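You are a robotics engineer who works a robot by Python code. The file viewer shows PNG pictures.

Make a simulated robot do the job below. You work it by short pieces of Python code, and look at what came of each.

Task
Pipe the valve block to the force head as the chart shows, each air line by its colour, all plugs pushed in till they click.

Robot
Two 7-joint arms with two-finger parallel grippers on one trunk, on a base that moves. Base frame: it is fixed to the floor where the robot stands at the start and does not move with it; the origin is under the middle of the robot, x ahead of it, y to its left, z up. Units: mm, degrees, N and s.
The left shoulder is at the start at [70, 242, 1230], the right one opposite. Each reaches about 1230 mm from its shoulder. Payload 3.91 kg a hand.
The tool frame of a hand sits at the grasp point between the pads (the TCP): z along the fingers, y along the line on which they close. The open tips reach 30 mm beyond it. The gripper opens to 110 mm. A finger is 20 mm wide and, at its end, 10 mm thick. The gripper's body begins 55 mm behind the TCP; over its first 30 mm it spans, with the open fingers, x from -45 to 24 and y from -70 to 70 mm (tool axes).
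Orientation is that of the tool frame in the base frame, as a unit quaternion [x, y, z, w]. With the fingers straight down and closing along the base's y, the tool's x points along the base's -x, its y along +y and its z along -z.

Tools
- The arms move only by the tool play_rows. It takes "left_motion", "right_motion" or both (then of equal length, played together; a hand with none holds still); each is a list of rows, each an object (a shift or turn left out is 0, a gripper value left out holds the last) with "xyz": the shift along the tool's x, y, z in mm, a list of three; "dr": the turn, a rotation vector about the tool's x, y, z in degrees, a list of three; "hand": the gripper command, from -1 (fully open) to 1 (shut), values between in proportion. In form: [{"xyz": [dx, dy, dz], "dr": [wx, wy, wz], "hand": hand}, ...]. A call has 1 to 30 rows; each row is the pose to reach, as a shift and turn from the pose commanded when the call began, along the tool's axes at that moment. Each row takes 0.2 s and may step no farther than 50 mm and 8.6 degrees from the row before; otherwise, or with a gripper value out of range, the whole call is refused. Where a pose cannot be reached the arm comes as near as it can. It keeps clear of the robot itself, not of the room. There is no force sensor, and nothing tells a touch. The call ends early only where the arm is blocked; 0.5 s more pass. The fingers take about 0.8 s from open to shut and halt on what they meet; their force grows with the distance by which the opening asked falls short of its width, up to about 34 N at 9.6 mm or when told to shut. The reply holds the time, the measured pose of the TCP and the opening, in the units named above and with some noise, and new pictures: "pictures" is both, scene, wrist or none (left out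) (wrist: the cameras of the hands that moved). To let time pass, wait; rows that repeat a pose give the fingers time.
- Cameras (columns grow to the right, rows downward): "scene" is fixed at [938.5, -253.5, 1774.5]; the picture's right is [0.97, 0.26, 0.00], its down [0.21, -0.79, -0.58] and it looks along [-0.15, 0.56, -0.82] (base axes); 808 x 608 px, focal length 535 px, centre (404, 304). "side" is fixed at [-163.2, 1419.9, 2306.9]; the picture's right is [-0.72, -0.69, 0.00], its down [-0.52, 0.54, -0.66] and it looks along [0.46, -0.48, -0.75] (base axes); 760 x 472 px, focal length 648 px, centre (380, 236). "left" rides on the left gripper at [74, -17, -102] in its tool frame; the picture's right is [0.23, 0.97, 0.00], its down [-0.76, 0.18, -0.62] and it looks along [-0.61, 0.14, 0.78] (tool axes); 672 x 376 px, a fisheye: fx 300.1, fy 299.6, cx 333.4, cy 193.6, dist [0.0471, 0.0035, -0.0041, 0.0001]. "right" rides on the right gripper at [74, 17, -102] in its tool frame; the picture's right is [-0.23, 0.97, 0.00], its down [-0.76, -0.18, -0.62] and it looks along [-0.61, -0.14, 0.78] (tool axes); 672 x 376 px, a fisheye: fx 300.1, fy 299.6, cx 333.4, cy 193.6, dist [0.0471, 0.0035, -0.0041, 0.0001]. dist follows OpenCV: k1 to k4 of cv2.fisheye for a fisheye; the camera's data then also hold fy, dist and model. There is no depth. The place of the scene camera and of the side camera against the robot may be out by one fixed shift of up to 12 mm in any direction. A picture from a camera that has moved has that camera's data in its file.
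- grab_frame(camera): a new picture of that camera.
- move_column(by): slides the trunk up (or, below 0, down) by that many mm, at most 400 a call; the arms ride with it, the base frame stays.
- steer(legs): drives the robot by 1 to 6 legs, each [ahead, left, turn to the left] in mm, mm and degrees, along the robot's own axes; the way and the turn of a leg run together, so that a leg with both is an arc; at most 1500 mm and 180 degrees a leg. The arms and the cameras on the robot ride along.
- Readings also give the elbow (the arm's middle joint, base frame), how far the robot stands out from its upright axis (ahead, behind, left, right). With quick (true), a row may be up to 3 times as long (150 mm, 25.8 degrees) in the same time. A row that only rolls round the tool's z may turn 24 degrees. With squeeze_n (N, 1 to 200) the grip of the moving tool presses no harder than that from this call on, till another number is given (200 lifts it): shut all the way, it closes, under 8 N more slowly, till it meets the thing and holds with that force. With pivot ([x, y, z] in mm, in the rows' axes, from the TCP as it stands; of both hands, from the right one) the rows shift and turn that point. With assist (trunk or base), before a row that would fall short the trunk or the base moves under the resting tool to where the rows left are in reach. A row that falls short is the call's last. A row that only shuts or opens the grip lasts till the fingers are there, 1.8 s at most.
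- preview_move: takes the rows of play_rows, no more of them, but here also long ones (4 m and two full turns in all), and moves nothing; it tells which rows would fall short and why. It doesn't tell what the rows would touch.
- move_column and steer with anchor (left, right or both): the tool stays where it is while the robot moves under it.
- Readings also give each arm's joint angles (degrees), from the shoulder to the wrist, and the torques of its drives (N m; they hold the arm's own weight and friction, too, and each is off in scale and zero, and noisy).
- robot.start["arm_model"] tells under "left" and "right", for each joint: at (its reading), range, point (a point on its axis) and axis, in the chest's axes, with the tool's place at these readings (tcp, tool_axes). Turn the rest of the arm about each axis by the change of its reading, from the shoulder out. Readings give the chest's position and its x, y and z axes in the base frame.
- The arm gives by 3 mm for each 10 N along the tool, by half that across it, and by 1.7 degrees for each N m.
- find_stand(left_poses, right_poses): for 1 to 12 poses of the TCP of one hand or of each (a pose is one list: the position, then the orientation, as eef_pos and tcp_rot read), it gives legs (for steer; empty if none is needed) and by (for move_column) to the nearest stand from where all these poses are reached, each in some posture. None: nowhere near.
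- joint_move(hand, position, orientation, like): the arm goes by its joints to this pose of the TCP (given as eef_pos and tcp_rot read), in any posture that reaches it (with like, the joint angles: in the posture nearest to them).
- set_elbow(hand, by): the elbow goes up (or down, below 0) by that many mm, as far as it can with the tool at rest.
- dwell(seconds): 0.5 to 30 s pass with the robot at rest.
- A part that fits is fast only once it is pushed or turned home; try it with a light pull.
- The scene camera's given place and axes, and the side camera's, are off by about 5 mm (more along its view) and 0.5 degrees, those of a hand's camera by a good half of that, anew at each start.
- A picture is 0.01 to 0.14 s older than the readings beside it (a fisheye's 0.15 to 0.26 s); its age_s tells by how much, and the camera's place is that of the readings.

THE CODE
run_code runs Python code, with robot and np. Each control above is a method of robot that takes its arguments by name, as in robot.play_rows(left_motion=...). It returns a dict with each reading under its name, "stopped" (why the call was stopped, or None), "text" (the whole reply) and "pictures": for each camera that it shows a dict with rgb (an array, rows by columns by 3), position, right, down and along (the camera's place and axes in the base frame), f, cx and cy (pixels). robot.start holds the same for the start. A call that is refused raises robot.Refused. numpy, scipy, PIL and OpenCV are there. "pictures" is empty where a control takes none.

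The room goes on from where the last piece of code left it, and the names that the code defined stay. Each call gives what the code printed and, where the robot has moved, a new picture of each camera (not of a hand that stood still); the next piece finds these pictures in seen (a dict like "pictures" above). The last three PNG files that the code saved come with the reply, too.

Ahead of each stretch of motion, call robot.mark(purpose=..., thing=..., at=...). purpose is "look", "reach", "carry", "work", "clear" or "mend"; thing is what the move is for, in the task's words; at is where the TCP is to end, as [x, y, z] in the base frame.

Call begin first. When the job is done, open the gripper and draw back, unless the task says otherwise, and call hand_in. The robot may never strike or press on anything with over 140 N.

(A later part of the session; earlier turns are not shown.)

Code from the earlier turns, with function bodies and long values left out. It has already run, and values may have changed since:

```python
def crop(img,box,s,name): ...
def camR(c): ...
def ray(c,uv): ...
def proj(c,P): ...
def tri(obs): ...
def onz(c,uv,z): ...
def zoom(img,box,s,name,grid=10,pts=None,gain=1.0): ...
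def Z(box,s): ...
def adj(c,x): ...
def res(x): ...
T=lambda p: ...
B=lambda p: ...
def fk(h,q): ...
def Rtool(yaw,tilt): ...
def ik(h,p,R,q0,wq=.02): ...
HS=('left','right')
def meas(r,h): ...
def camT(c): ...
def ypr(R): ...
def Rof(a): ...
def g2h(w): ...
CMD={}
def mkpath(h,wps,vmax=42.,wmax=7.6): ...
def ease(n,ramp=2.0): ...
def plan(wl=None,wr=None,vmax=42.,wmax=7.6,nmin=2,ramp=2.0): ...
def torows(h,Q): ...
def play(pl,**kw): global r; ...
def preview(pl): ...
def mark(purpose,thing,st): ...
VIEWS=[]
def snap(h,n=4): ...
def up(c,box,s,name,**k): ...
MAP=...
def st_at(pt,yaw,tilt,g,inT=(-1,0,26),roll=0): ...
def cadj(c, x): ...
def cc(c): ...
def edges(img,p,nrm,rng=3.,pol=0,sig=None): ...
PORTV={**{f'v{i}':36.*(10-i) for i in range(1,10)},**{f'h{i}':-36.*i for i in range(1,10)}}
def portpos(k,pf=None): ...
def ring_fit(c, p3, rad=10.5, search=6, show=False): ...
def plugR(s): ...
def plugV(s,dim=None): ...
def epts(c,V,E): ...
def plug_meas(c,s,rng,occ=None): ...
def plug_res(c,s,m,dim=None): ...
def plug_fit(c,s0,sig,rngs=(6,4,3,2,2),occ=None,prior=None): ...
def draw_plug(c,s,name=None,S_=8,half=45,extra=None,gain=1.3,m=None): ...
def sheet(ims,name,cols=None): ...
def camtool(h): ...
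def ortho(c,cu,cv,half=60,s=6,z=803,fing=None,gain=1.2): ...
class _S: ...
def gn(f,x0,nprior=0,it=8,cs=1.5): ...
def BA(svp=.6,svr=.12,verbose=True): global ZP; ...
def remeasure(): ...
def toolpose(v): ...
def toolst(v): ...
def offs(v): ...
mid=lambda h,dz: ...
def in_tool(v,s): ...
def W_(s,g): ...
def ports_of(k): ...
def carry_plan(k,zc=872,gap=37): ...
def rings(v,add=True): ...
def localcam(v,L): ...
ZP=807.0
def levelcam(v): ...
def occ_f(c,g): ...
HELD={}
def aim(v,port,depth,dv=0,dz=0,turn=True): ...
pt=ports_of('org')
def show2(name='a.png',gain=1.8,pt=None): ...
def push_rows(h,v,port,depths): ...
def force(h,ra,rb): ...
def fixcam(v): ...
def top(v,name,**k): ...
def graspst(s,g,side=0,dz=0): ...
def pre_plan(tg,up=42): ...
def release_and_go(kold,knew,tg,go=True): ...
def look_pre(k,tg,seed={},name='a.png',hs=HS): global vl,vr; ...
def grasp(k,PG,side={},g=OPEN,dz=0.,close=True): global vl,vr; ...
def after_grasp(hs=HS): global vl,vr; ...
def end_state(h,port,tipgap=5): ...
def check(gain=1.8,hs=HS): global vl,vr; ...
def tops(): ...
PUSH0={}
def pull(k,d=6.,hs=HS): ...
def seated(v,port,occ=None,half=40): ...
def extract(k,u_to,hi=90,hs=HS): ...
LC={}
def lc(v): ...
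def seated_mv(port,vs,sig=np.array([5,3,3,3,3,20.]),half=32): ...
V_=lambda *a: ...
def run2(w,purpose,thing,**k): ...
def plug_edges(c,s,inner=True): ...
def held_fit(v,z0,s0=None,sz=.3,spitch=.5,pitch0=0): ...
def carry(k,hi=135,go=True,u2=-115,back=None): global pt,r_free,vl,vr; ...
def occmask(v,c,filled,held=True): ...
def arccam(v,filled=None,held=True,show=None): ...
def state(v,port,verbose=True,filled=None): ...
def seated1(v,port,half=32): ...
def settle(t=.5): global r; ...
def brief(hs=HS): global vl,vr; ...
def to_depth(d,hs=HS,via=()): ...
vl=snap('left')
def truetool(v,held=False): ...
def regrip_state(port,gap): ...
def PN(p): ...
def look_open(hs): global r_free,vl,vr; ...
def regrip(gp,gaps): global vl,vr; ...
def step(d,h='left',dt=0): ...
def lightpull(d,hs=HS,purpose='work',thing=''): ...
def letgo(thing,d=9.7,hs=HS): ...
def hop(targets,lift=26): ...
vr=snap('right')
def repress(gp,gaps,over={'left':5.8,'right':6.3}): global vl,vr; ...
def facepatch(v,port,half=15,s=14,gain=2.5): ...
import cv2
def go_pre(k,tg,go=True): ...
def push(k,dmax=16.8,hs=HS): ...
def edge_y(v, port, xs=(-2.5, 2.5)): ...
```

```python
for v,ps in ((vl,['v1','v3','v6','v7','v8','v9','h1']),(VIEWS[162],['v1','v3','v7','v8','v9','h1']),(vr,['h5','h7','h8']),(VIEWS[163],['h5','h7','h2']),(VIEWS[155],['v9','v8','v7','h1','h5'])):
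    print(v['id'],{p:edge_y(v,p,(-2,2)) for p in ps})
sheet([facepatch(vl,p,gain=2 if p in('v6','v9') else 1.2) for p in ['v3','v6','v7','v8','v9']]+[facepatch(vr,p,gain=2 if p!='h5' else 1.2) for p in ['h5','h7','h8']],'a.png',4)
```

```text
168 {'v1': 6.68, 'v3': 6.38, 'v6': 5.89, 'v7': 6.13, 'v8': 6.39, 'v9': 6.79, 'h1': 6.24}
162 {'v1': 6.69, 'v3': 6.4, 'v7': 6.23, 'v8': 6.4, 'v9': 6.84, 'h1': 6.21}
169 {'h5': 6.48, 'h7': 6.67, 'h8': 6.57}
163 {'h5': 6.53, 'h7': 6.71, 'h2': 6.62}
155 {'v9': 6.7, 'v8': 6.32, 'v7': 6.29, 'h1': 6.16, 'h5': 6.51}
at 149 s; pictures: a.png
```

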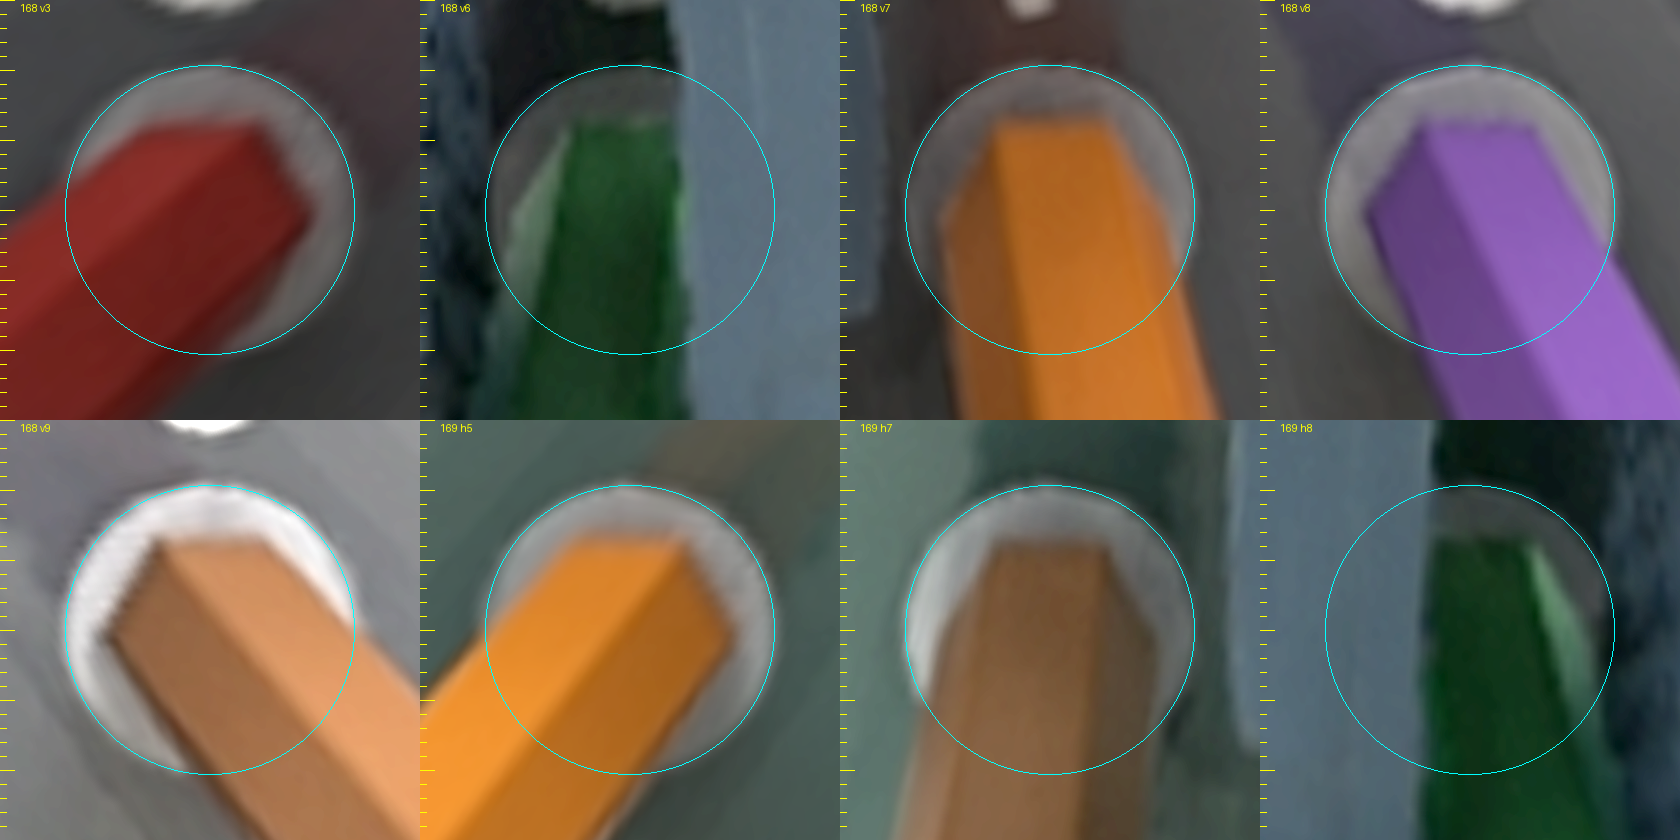

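```python
e=CMD['left']+[0.3,0,0,0,1.1,0,0]
mark('work','push the green plug in till it clicks',e); play({'left':np.array([e,e,e])}); brief(['left']); print(edge_y(vl,'v6',(-2,2))); sheet([facepatch(VIEWS[168],'v6'),facepatch(vl,'v6')],'a.png',2)
```

```text
left t 149.5 n 3 meas [-18.98 145.56 871.9   -0.31  14.65   0.07  14.6 ] err [-8.76 -0.96  5.    0.13 -1.69  0.07] q [ 60.  34. -78.  88.  54. -75.  54.]
  left t 149.5 cmd depth 16.8 depth 9.91 lat [ 0.37 -0.55] ang [ 0.06 -0.29] gap 0.7 slip -0.65 F [32.1  0.5 -5.2] u -19.0
5.9
at 150 s; pictures: scene, side, a.png
```

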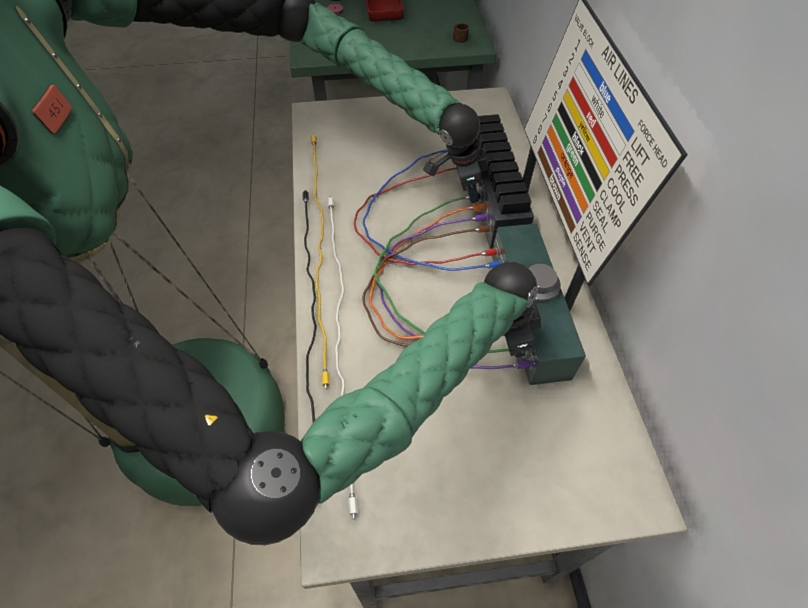

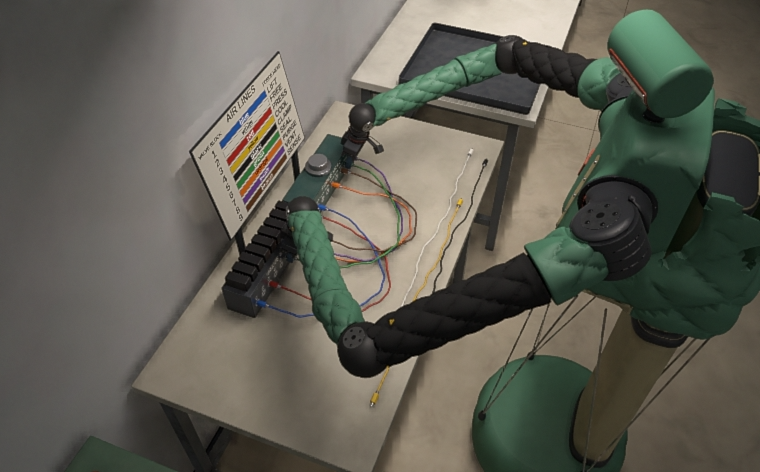

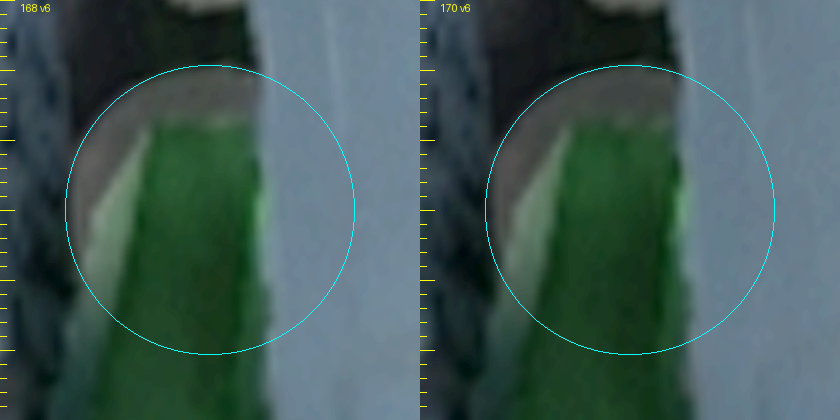

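```python
def nearest_port(v):
    if 'cmd' not in v or v['cmd'][0]<-45 or v['cmd'][2]>880: return None
    return min(PORTV,key=lambda k:abs(portpos(k)[1]-v['cmd'][1]))
for v in VIEWS:
    p=nearest_port(v)
    if p and v['id'] in LC:
        try: e=edge_y(v,p,(-2,2))
        except Exception as ex: e=None
        print(v['id'],v['hand'][0],p,'cmd u',round(v['cmd'][0],1),'meas u',round(v['meas'][0][0],1),'grip',v['grip'],'edge',e)
```

```text
31 r h9 cmd u -30.7 meas u -34.4 grip 14.6 edge 7.9
35 r h9 cmd u -7.3 meas u -17.2 grip 14.6 edge 7.07
49 l v3 cmd u -32.5 meas u -33.7 grip 14.5 edge None
50 r h1 cmd u -30.2 meas u -32.2 grip 14.5 edge None
53 l v3 cmd u -9.8 meas u -18.8 grip 14.5 edge 6.25
54 r h1 cmd u -8.1 meas u -18.4 grip 14.5 edge 6.13
71 l v1 cmd u -37.1 meas u -37.2 grip 14.3 edge 8.21
72 r h2 cmd u -33.0 meas u -36.8 grip 14.6 edge 5.69
75 l v1 cmd u -15.3 meas u -22.2 grip 14.3 edge 6.76
76 r h2 cmd u -11.5 meas u -20.1 grip 14.6 edge 6.89
77 l v1 cmd u -27.0 meas u -22.3 grip 14.3 edge 6.54
78 r h2 cmd u -23.2 meas u -21.9 grip 14.6 edge 6.47
85 l v9 cmd u -32.4 meas u -34.2 grip 14.6 edge 6.93
86 r h7 cmd u -32.0 meas u -34.4 grip 14.3 edge 7.24
89 l v9 cmd u -20.1 meas u -23.1 grip 14.6 edge 8.23
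90 r h7 cmd u -20.0 meas u -24.4 grip 14.3 edge 5.63
91 l v9 cmd u -10.3 meas u -18.2 grip 14.6 edge 6.29
92 r h7 cmd u -10.2 meas u -18.9 grip 14.3 edge 6.29
93 l v9 cmd u -10.3 meas u -18.2 grip 14.6 edge 6.29
94 r h7 cmd u -10.2 meas u -18.8 grip 14.3 edge 6.4
95 l v9 cmd u -20.6 meas u -18.6 grip 14.6 edge 6.21
96 r h7 cmd u -20.5 meas u -19.3 grip 14.3 edge 6.41
97 l v9 cmd u -20.6 meas u -18.8 grip 14.6 edge 5.99
98 r h7 cmd u -20.5 meas u -19.1 grip 14.3 edge 6.28
99 l v9 cmd u -16.3 meas u -16.4 grip 24.5 edge 6.33
100 r h7 cmd u -16.2 meas u -18.6 grip 24.3 edge 6.33
101 l v8 cmd u -21.7 meas u -22.8 grip 24.5 edge 4.95
102 l v8 cmd u -22.0 meas u -23.7 grip 14.6 edge 5.57
103 l v8 cmd u -25.5 meas u -23.8 grip 14.6 edge 5.53
104 l v8 cmd u -27.6 meas u -26.8 grip 14.6 edge 4.73
105 l v8 cmd u -30.4 meas u -32.0 grip 14.6 edge 6.54
106 l v8 cmd u -26.1 meas u -27.9 grip 14.6 edge 7.4
107 l v8 cmd u -23.6 meas u -26.0 grip 14.6 edge 6.73
108 l v8 cmd u -21.6 meas u -24.0 grip 14.6 edge 5.16
109 l v8 cmd u -19.6 meas u -21.7 grip 14.6 edge 6.63
110 l v8 cmd u -17.6 meas u -21.3 grip 14.6 edge 6.76
111 l v8 cmd u -15.6 meas u -22.0 grip 14.6 edge 6.86
112 l v8 cmd u -13.6 meas u -19.8 grip 14.6 edge 6.85
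113 l v8 cmd u -23.4 meas u -21.3 grip 14.6 edge 6.66
114 l v8 cmd u -20.7 meas u -21.6 grip 24.6 edge 6.2
115 l v7 cmd u -21.1 meas u -21.7 grip 24.6 edge 5.17
116 r h7 cmd u -16.2 meas u -17.7 grip 24.3 edge 6.33
117 r h9 cmd u -17.9 meas u -21.1 grip 24.3 edge 5.52
118 l v7 cmd u -14.3 meas u -20.5 grip 14.3 edge 6.76
119 r h9 cmd u -9.6 meas u -17.3 grip 14.5 edge 7.12
120 l v7 cmd u -14.3 meas u -20.5 grip 14.3 edge 6.75
121 r h9 cmd u -9.6 meas u -17.3 grip 14.5 edge 7.19
122 l v7 cmd u -23.1 meas u -20.7 grip 14.3 edge 6.53
123 r h9 cmd u -18.9 meas u -17.7 grip 14.5 edge 6.96
124 l v7 cmd u -20.5 meas u -21.0 grip 24.6 edge 6.2
125 r h9 cmd u -16.3 meas u -17.9 grip 24.6 edge 6.44
126 l v3 cmd u -22.3 meas u -23.0 grip 24.6 edge 5.01
127 r h5 cmd u -17.7 meas u -19.3 grip 24.6 edge 5.92
128 l v3 cmd u -13.9 meas u -19.7 grip 14.4 edge 6.26
129 r h5 cmd u -11.2 meas u -18.6 grip 14.4 edge 6.78
130 l v3 cmd u -13.9 meas u -19.7 grip 14.4 edge 6.26
131 r h5 cmd u -11.2 meas u -18.6 grip 14.4 edge 6.82
132 l v3 cmd u -22.8 meas u -21.6 grip 14.4 edge 6.01
133 r h5 cmd u -20.8 meas u -19.2 grip 14.4 edge 6.55
134 l v3 cmd u -20.4 meas u -21.6 grip 24.6 edge 6.02
135 r h5 cmd u -18.1 meas u -19.1 grip 24.6 edge 6.46
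136 l v1 cmd u -21.2 meas u -22.7 grip 24.6 edge 4.99
137 r h2 cmd u -17.6 meas u -19.7 grip 24.6 edge 5.87
138 l v1 cmd u -12.9 meas u -19.6 grip 14.5 edge 6.79
139 r h2 cmd u -11.0 meas u -17.8 grip 14.3 edge 6.93
140 l v1 cmd u -12.9 meas u -19.6 grip 14.5 edge 6.79
141 r h2 cmd u -11.0 meas u -17.8 grip 14.3 edge 6.91
142 l v1 cmd u -22.3 meas u -20.1 grip 14.5 edge 6.74
143 r h2 cmd u -20.2 meas u -18.3 grip 14.3 edge 6.89
144 l v1 cmd u -20.0 meas u -20.3 grip 24.7 edge 6.64
145 r h2 cmd u -17.7 meas u -18.5 grip 24.4 edge 6.36
146 l v3 cmd u -20.2 meas u -20.2 grip 24.7 edge 5.89
147 r h1 cmd u -22.5 meas u -25.7 grip 24.4 edge 7.05
148 l v3 cmd u -13.2 meas u -20.7 grip 14.6 edge 6.55
149 r h1 cmd u -10.2 meas u -19.2 grip 14.4 edge 6.21
150 l v3 cmd u -13.2 meas u -20.7 grip 14.6 edge 6.55
151 r h1 cmd u -10.2 meas u -19.2 grip 14.4 edge 6.16
152 l v3 cmd u -23.0 meas u -23.0 grip 14.6 edge 6.4
153 r h1 cmd u -20.0 meas u -19.9 grip 14.4 edge 6.0
154 l v3 cmd u -21.6 meas u -23.2 grip 24.4 edge 6.19
155 r h1 cmd u -18.6 meas u -21.9 grip 24.8 edge 6.16
162 l v6 cmd u -34.4 meas u -36.8 grip 14.6 edge 7.48
163 r h8 cmd u -29.4 meas u -31.2 grip 14.7 edge 6.69
164 l v6 cmd u -10.5 meas u -19.2 grip 14.6 edge 5.85
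165 r h8 cmd u -7.3 meas u -16.2 grip 14.7 edge 6.41
166 l v6 cmd u -10.5 meas u -19.2 grip 14.6 edge 5.89
167 r h8 cmd u -7.3 meas u -16.2 grip 14.7 edge 6.39
168 l v6 cmd u -10.5 meas u -19.2 grip 14.6 edge 5.89
169 r h8 cmd u -7.3 meas u -16.2 grip 14.7 edge 6.57
170 l v6 cmd u -10.2 meas u -19.0 grip 14.6 edge 5.9
at 150 s; pictures: none, as the robot has not moved
```

```python
lightpull({'left':7.6,'right':7.1},HS,'work','the green plugs'); print(edge_y(vl,'v6',(-2,2)),edge_y(vr,'h8',(-2,2)))
```

```text
left t 150.6 n 4 meas [-19.22 145.76 871.7   -0.27  15.17  -0.28  14.6 ] err [ 0.21 -0.75  4.8   0.18  0.32 -0.28] q [ 60.  35. -77.  90.  53. -75.  55.]
right t 150.6 n 4 meas [ -16.65 -287.51  870.4     0.49   14.92    0.15   14.7 ] err [-0.   -3.32  1.15 -0.13 -0.    0.15] q [  65.   46.  -84.   90. -120.   67. -132.]
  left t 150.6 cmd depth 7.6 depth 9.8 lat [ 0.41 -0.51] ang [0.02 0.1 ] gap 0.77 slip -0.63 F [-0.1  3.1 -1. ] u -19.2
  right t 150.6 cmd depth 7.1 depth 9.79 lat [0.02 0.33] ang [0.12 0.08] gap -0.15 slip -0.03 F [-3.4  2.1 -0.2] u -16.7
5.86 6.19
at 151 s; pictures: scene, side
```

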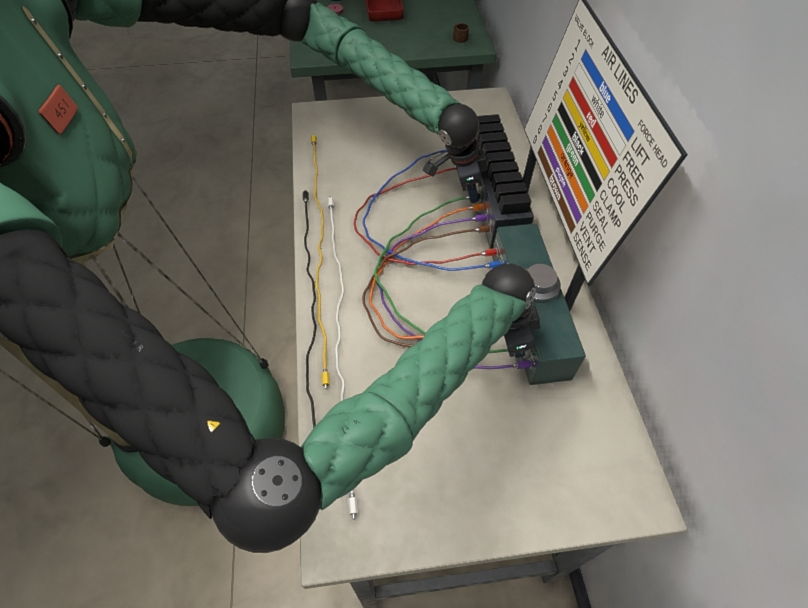

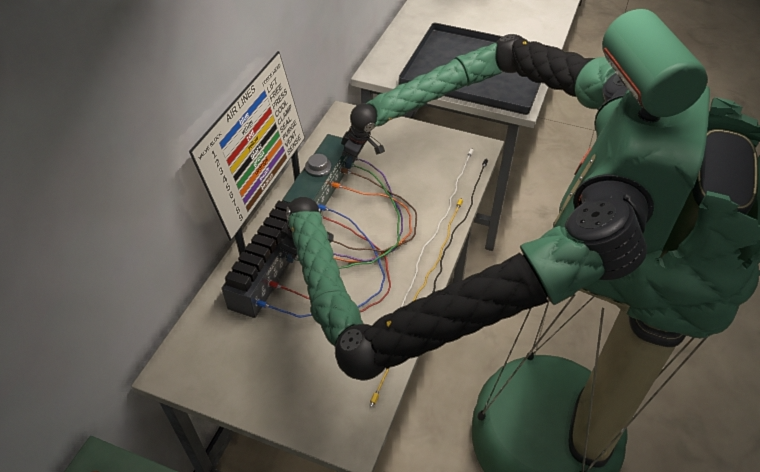

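```python
letgo('the green plugs',9.2); gp=look_open(HS); print(edge_y(vl,'v6',(-2,2)),edge_y(vr,'h8',(-2,2)))
sheet([facepatch(vl,'v6'),facepatch(vr,'h8')],'c.png',2); tops()
tg={'left':np.array([-363.4,207,ZP,90,0,0]),'right':np.array([-361,-539,ZP,-90,0,0.])}
go_pre('wht',tg,go=False)
```

```text
left t 151.5 n 2 meas [-18.55 146.35 870.9   -0.48  14.8    0.29  24.6 ] err [-0.72 -0.16  4.   -0.03 -0.05  0.29] q [ 60.  35. -78.  89.  53. -75.  54.]
right t 151.5 n 2 meas [ -16.5  -286.61  870.7     0.59   14.94    0.25   24.4 ] err [-1.94 -2.41  1.45 -0.03  0.02  0.25] q [  65.   46.  -84.   90. -120.   67. -132.]
173 v6 front [-0.82  0.53 -0.22] [0.58 1.04 2.1 ] score 23.4 0.2
left grip point against port [-13.09   2.22   1.21] [-0.3  14.87 -0.04]
174 h8 front [ 0.13 -0.41 -0.56] [-0.59 -0.38 -2.07] score 23.4 0.16
right grip point against port [-12.02   1.24   1.34] [ 0.51 15.16  0.19]
5.98 6.53
every row is in reach 16
at 152 s; pictures: scene, right, left, side, a.png, c.png, b.png
```

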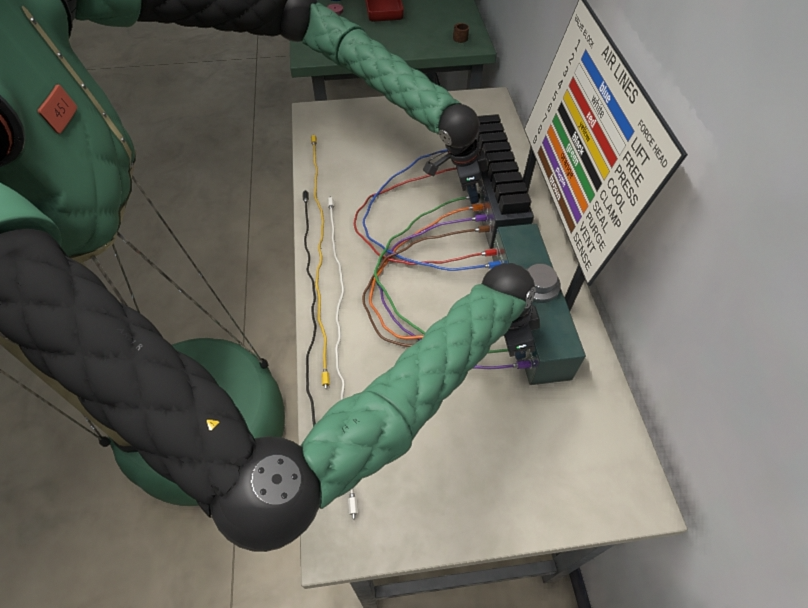

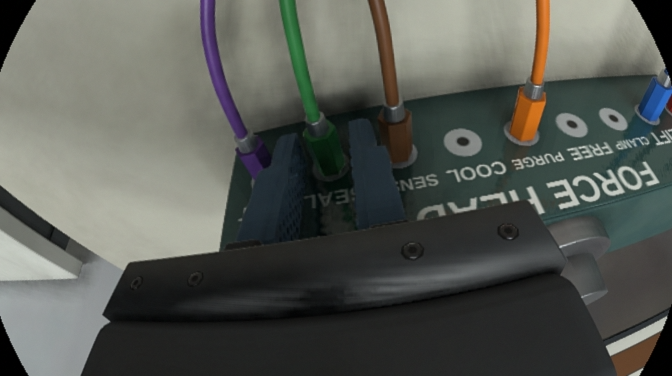

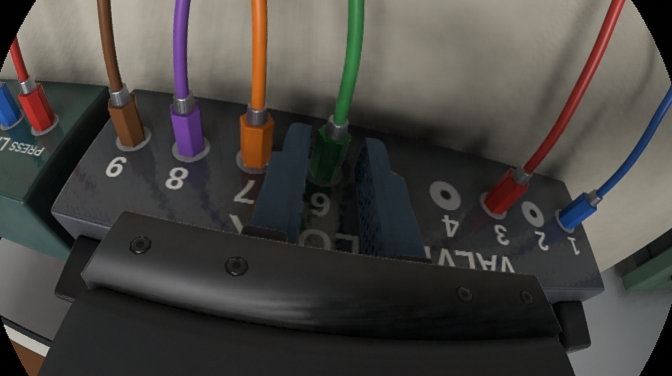

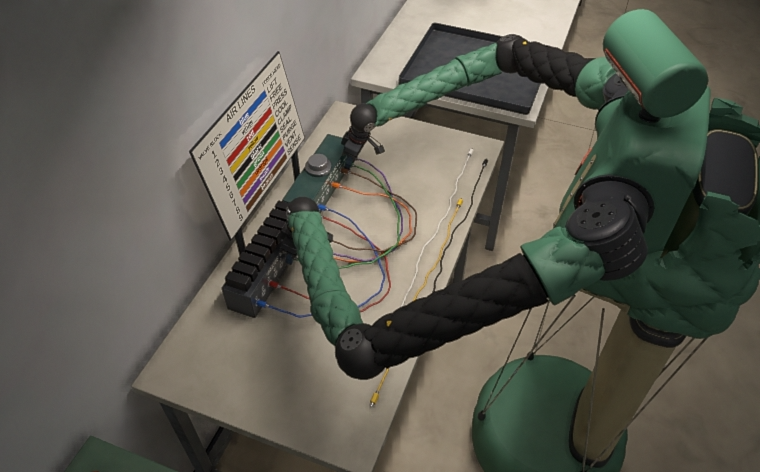

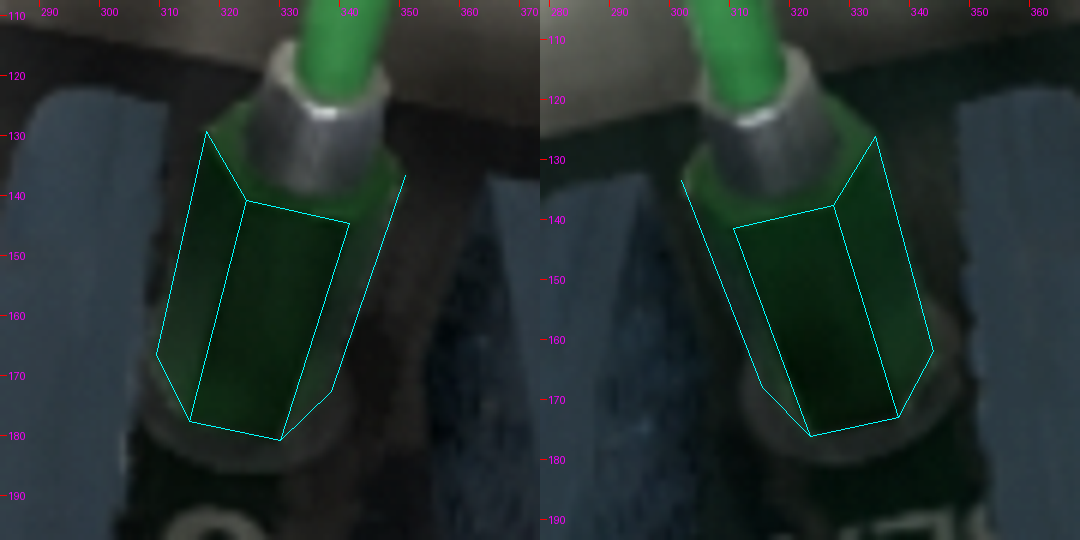

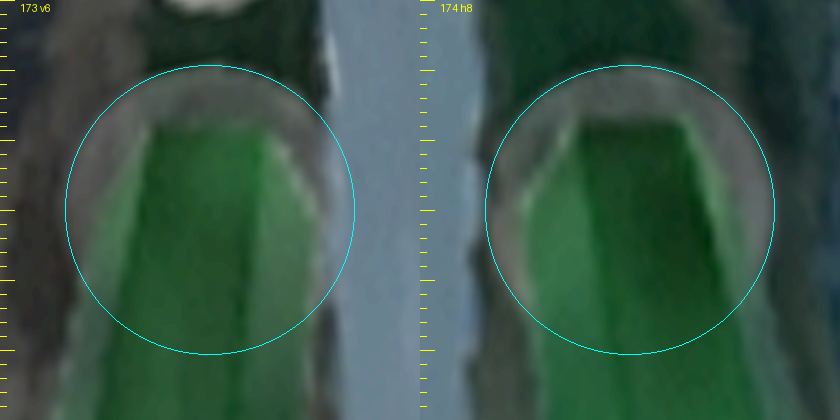

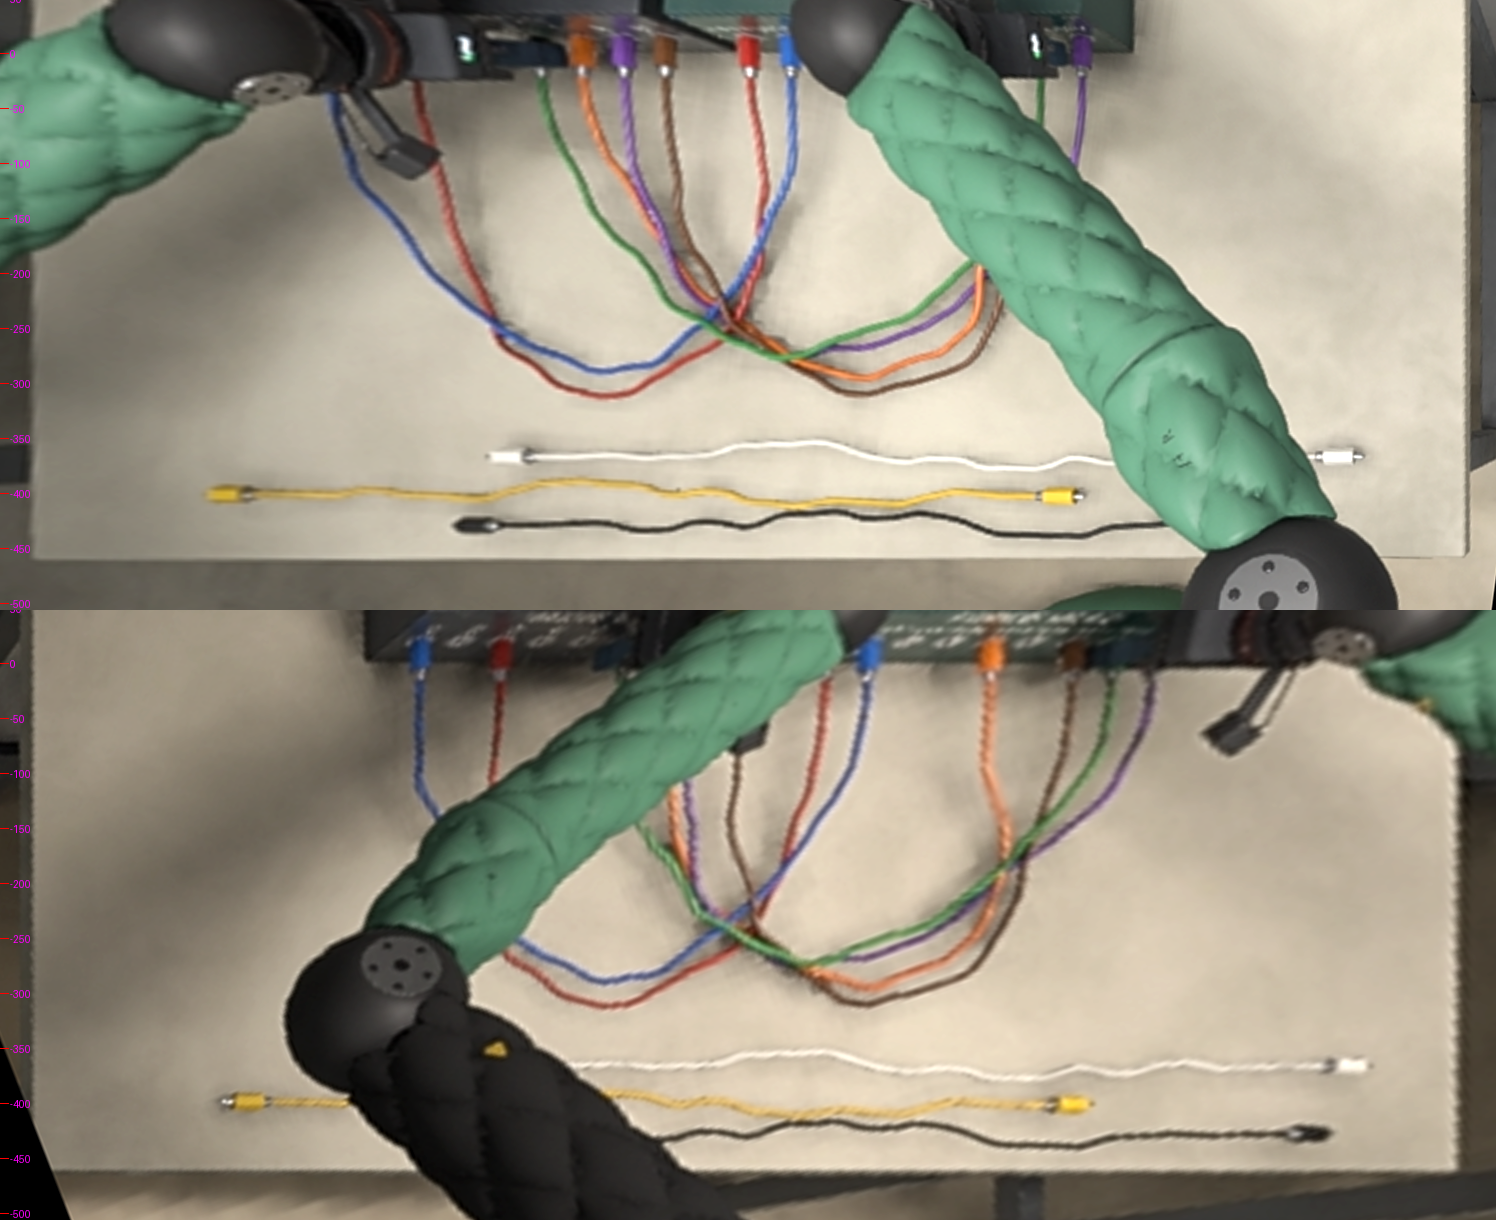

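```python
def prev_full(tg):
    w=pre_plan(tg)
    for h in w: w[h].append(w[h][-1]-[0,0,42,0,0,0,0])
    pl=plan(w['left'],w['right']); x=robot.preview_move(**{h+'_motion':torows(h,Q) for h,Q in pl.items()}); print(x['text']); return 'every row is in reach' in x['text']
if prev_full(tg) and go_pre('wht',tg): PG=look_pre('wht',tg)
```

```text
every row is in reach
every row is in reach 16
left t 155.2 n 16 meas [-362.93  196.48  874.8    90.08   15.05   -0.17   24.6 ] err [-0.73 -1.39  3.79  0.08  0.05 -0.17] q [  37.   47.  -68.  126.   46. -108.  160.]
right t 155.2 n 16 meas [-360.39 -529.69  875.    -90.04   14.91    0.03   24.4 ] err [-2.19 -2.22  2.49 -0.04 -0.09  0.03] q [  48.   80.  -80.  121. -124.   78.  -42.]
left plug [-361.78  206.99  807.01   88.62    0.02    0.  ] score 32.0 0.29 offs [-1.57 -1.3   3.08  0.07  0.15 -0.2 ] [-0.73 -1.39  3.79  0.08  0.05 -0.17]
right plug [-361.48 -539.81  807.01  -89.83    0.03   -0.01] score 39.7 0.23 offs [-2.16 -3.38  3.34 -0.02 -0.11 -0.11] [-2.19 -2.22  2.49 -0.04 -0.09  0.03]
at 155 s; pictures: scene, right, left, side, a.png
```

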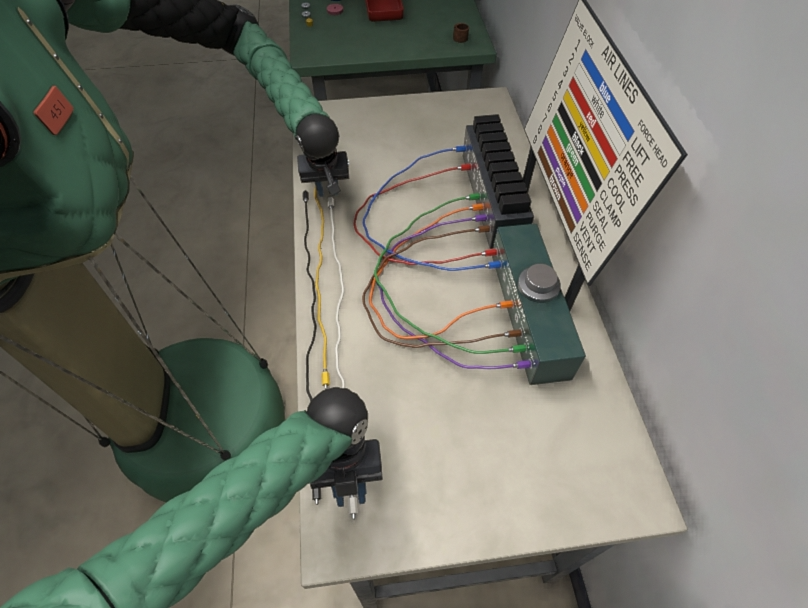

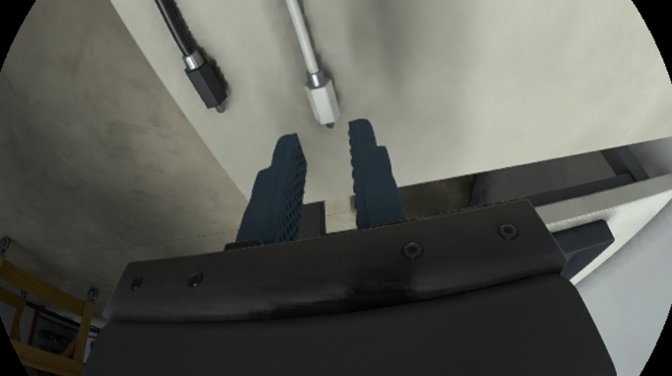

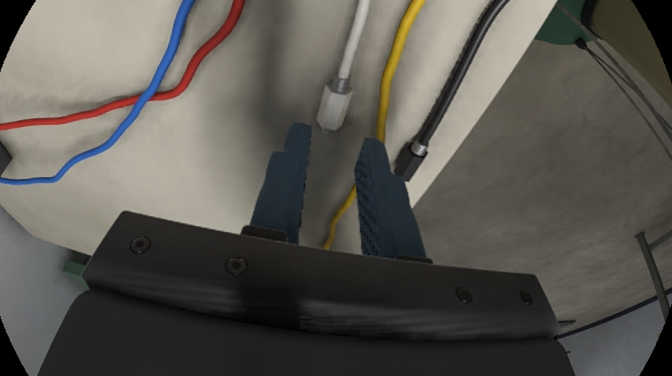

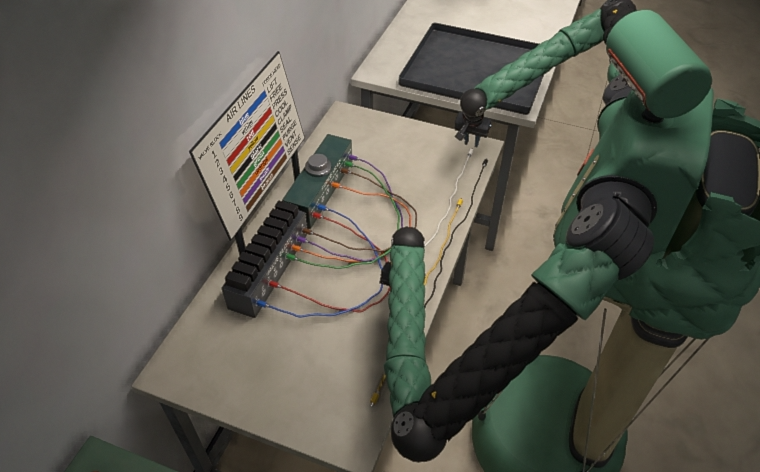

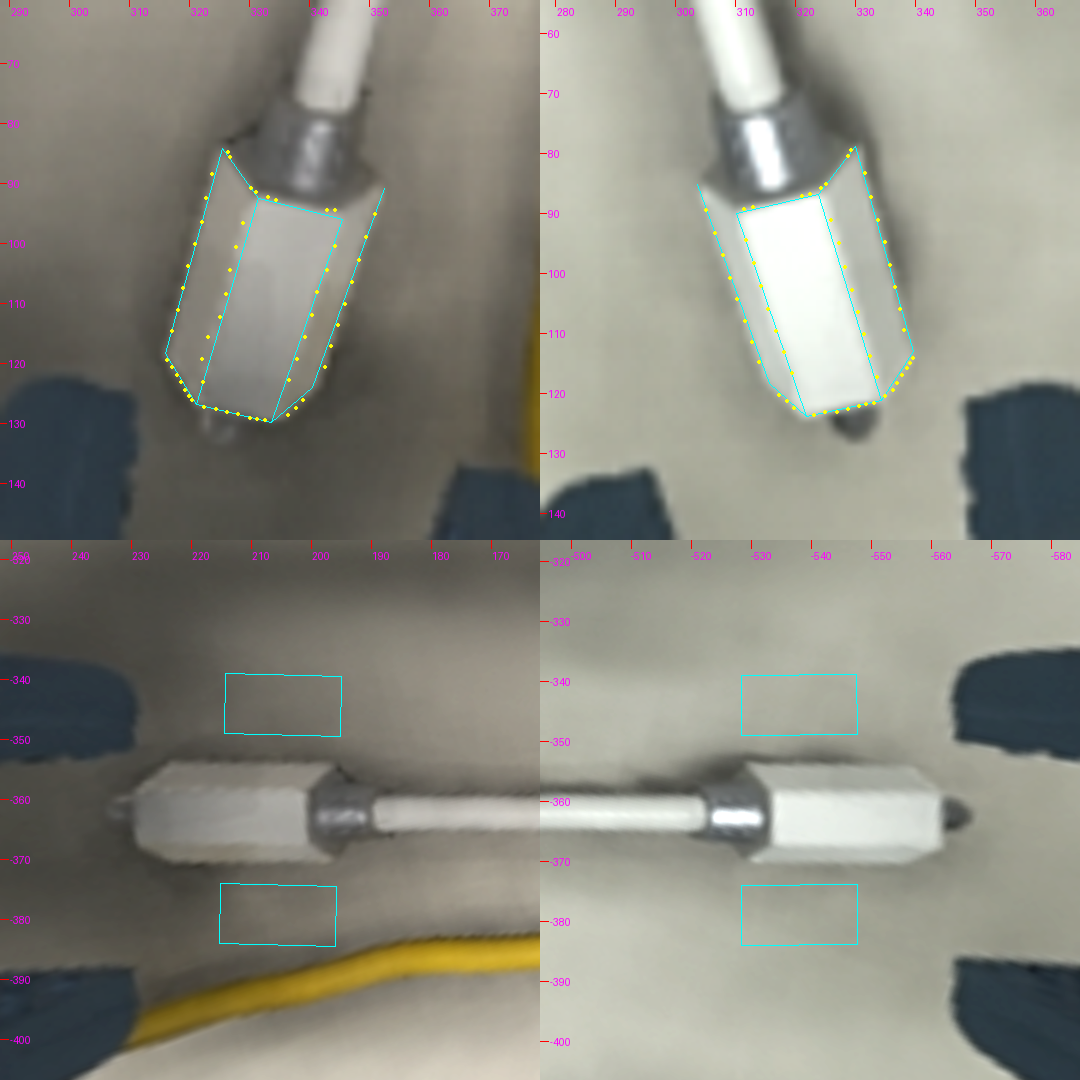

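```python
print(graspst(PG['left'][0],25,side=-2)-graspst(PG['left'][0],25), Rof(np.array([88.6,15,0]))[:,1])
grasp('wht',PG,side={'left':-2},dz=.3)
```

```text
[ 2.   -0.05  0.    0.    0.    0.    0.  ] [-1.    0.02  0.  ]
left t 157.4 n 8 meas [-361.33  199.07  832.6    88.69   14.91    0.2    14.6 ] err [-0.88  0.31  3.61  0.13  0.01  0.02] q [  35.   47.  -69.  123.   43. -104.  157.]
right t 157.4 n 8 meas [-361.92 -528.41  832.4   -89.92   14.89   -0.14   14.6 ] err [-2.57 -1.51  2.89 -0.13 -0.21 -0.18] q [  47.   78.  -83.  118. -127.   74.  -41.]
left tcp z 832.7 held [  7.73   0.15 -25.27   0.01   0.18  -0.91] 0.15 32
right tcp z 831.84 held [  9.21  -0.06 -24.04  -0.16   0.2   -1.59] 0.09 29
at 157 s; pictures: scene, right, left, side, a.png
```

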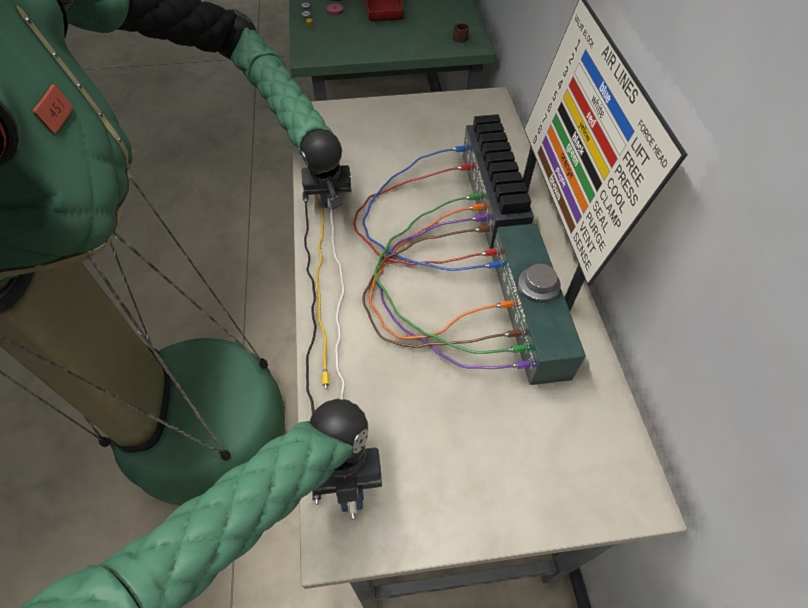

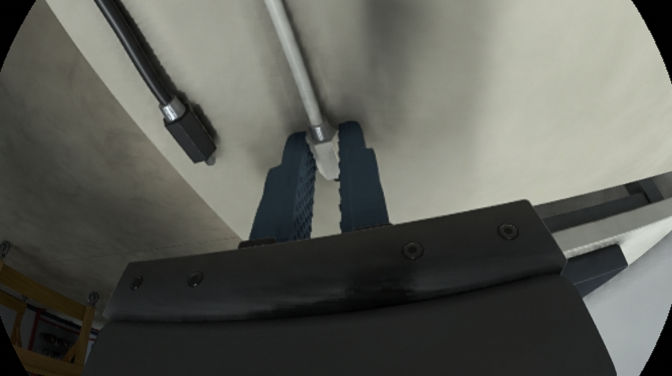

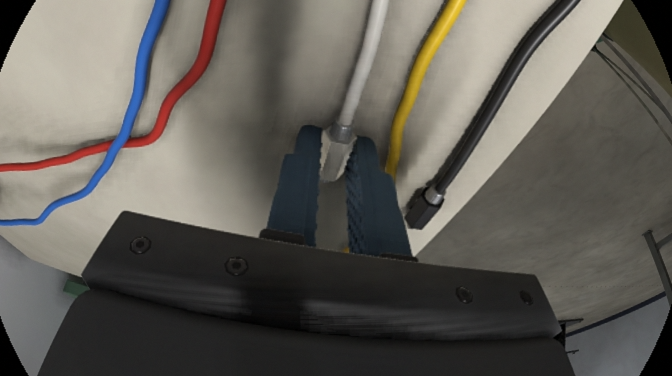

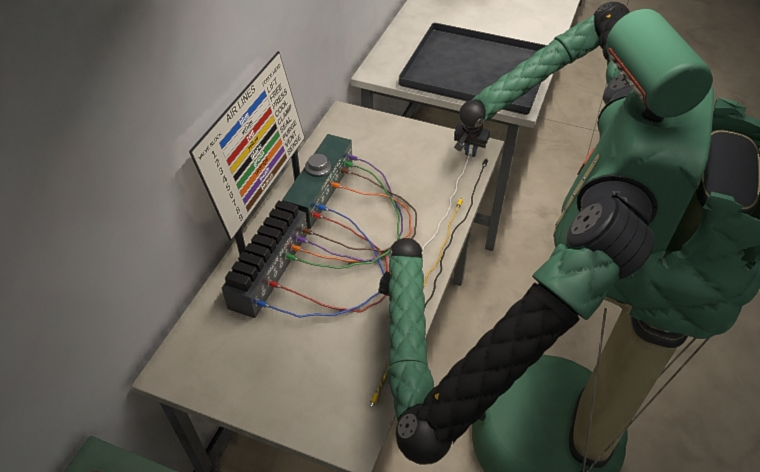

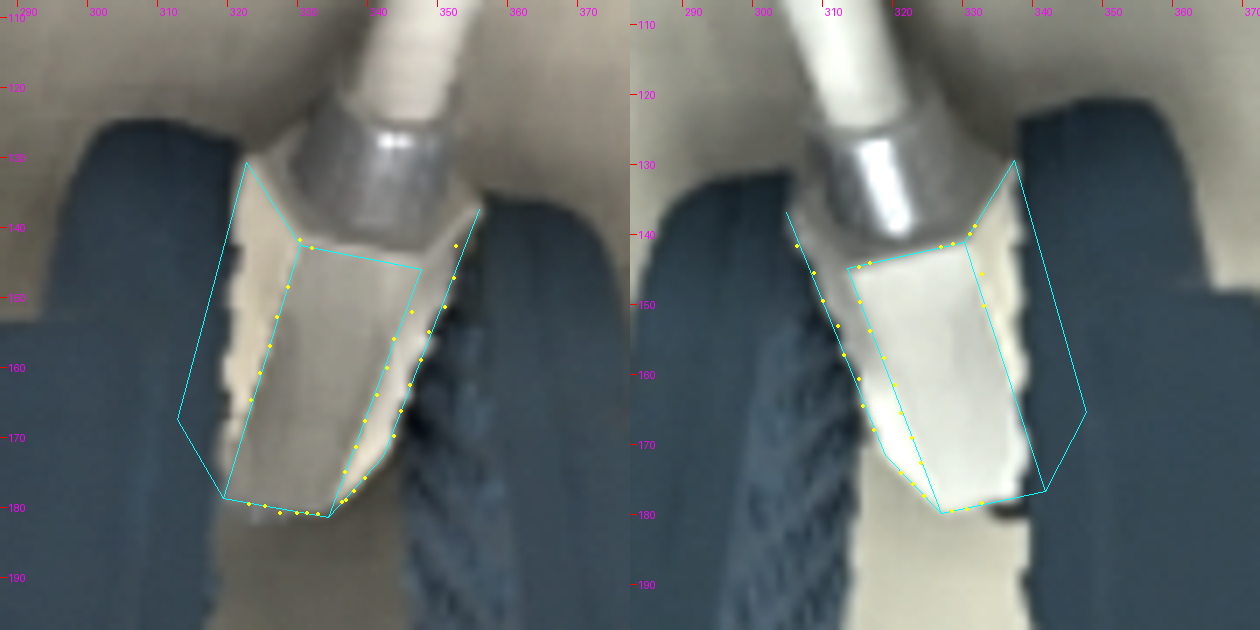

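```python
pl=carry('wht')
```

```text
every row is in reach 21
span [725. 723. 719. 712. 707. 701. 694. 684. 670. 652. 631. 608. 583. 557. 529. 501. 473. 448. 433. 430. 430.]
left t 162.8 n 21 meas [-32.28 288.84 871.9    0.17  14.77  -0.02  14.6 ] err [-0.03  0.57  4.34  0.21  0.2  -0.02] q [ 56.  46. -71.  92.  55. -73.  46.]
right t 162.8 n 21 meas [ -33.53 -145.57  868.9     0.17   14.73   -0.13   14.6 ] err [-2.89 -3.82  1.16 -0.36 -0.07 -0.13] q [  66.   36.  -86.   91. -123.   72. -120.]
left v2 rings 7 pts 147 res 0.06 tip [-4.85  1.16  0.37] yaw,pitch [ 0.13 -0.04]
    home gap if centred 14.45 slip [-0.21 -0.    0.02  0.05 -0.08  1.08] force [0. 0. 0.]
right h4 rings 10 pts 187 res 0.08 tip [-5.53 -0.89 -0.24] yaw,pitch [-0.05 -0.07]
    home gap if centred 15.79 slip [ 0.51  0.08 -0.01  0.07 -0.03  0.17] force [0. 0. 0.]
at 163 s; pictures: scene, right, left, side, a.png
```

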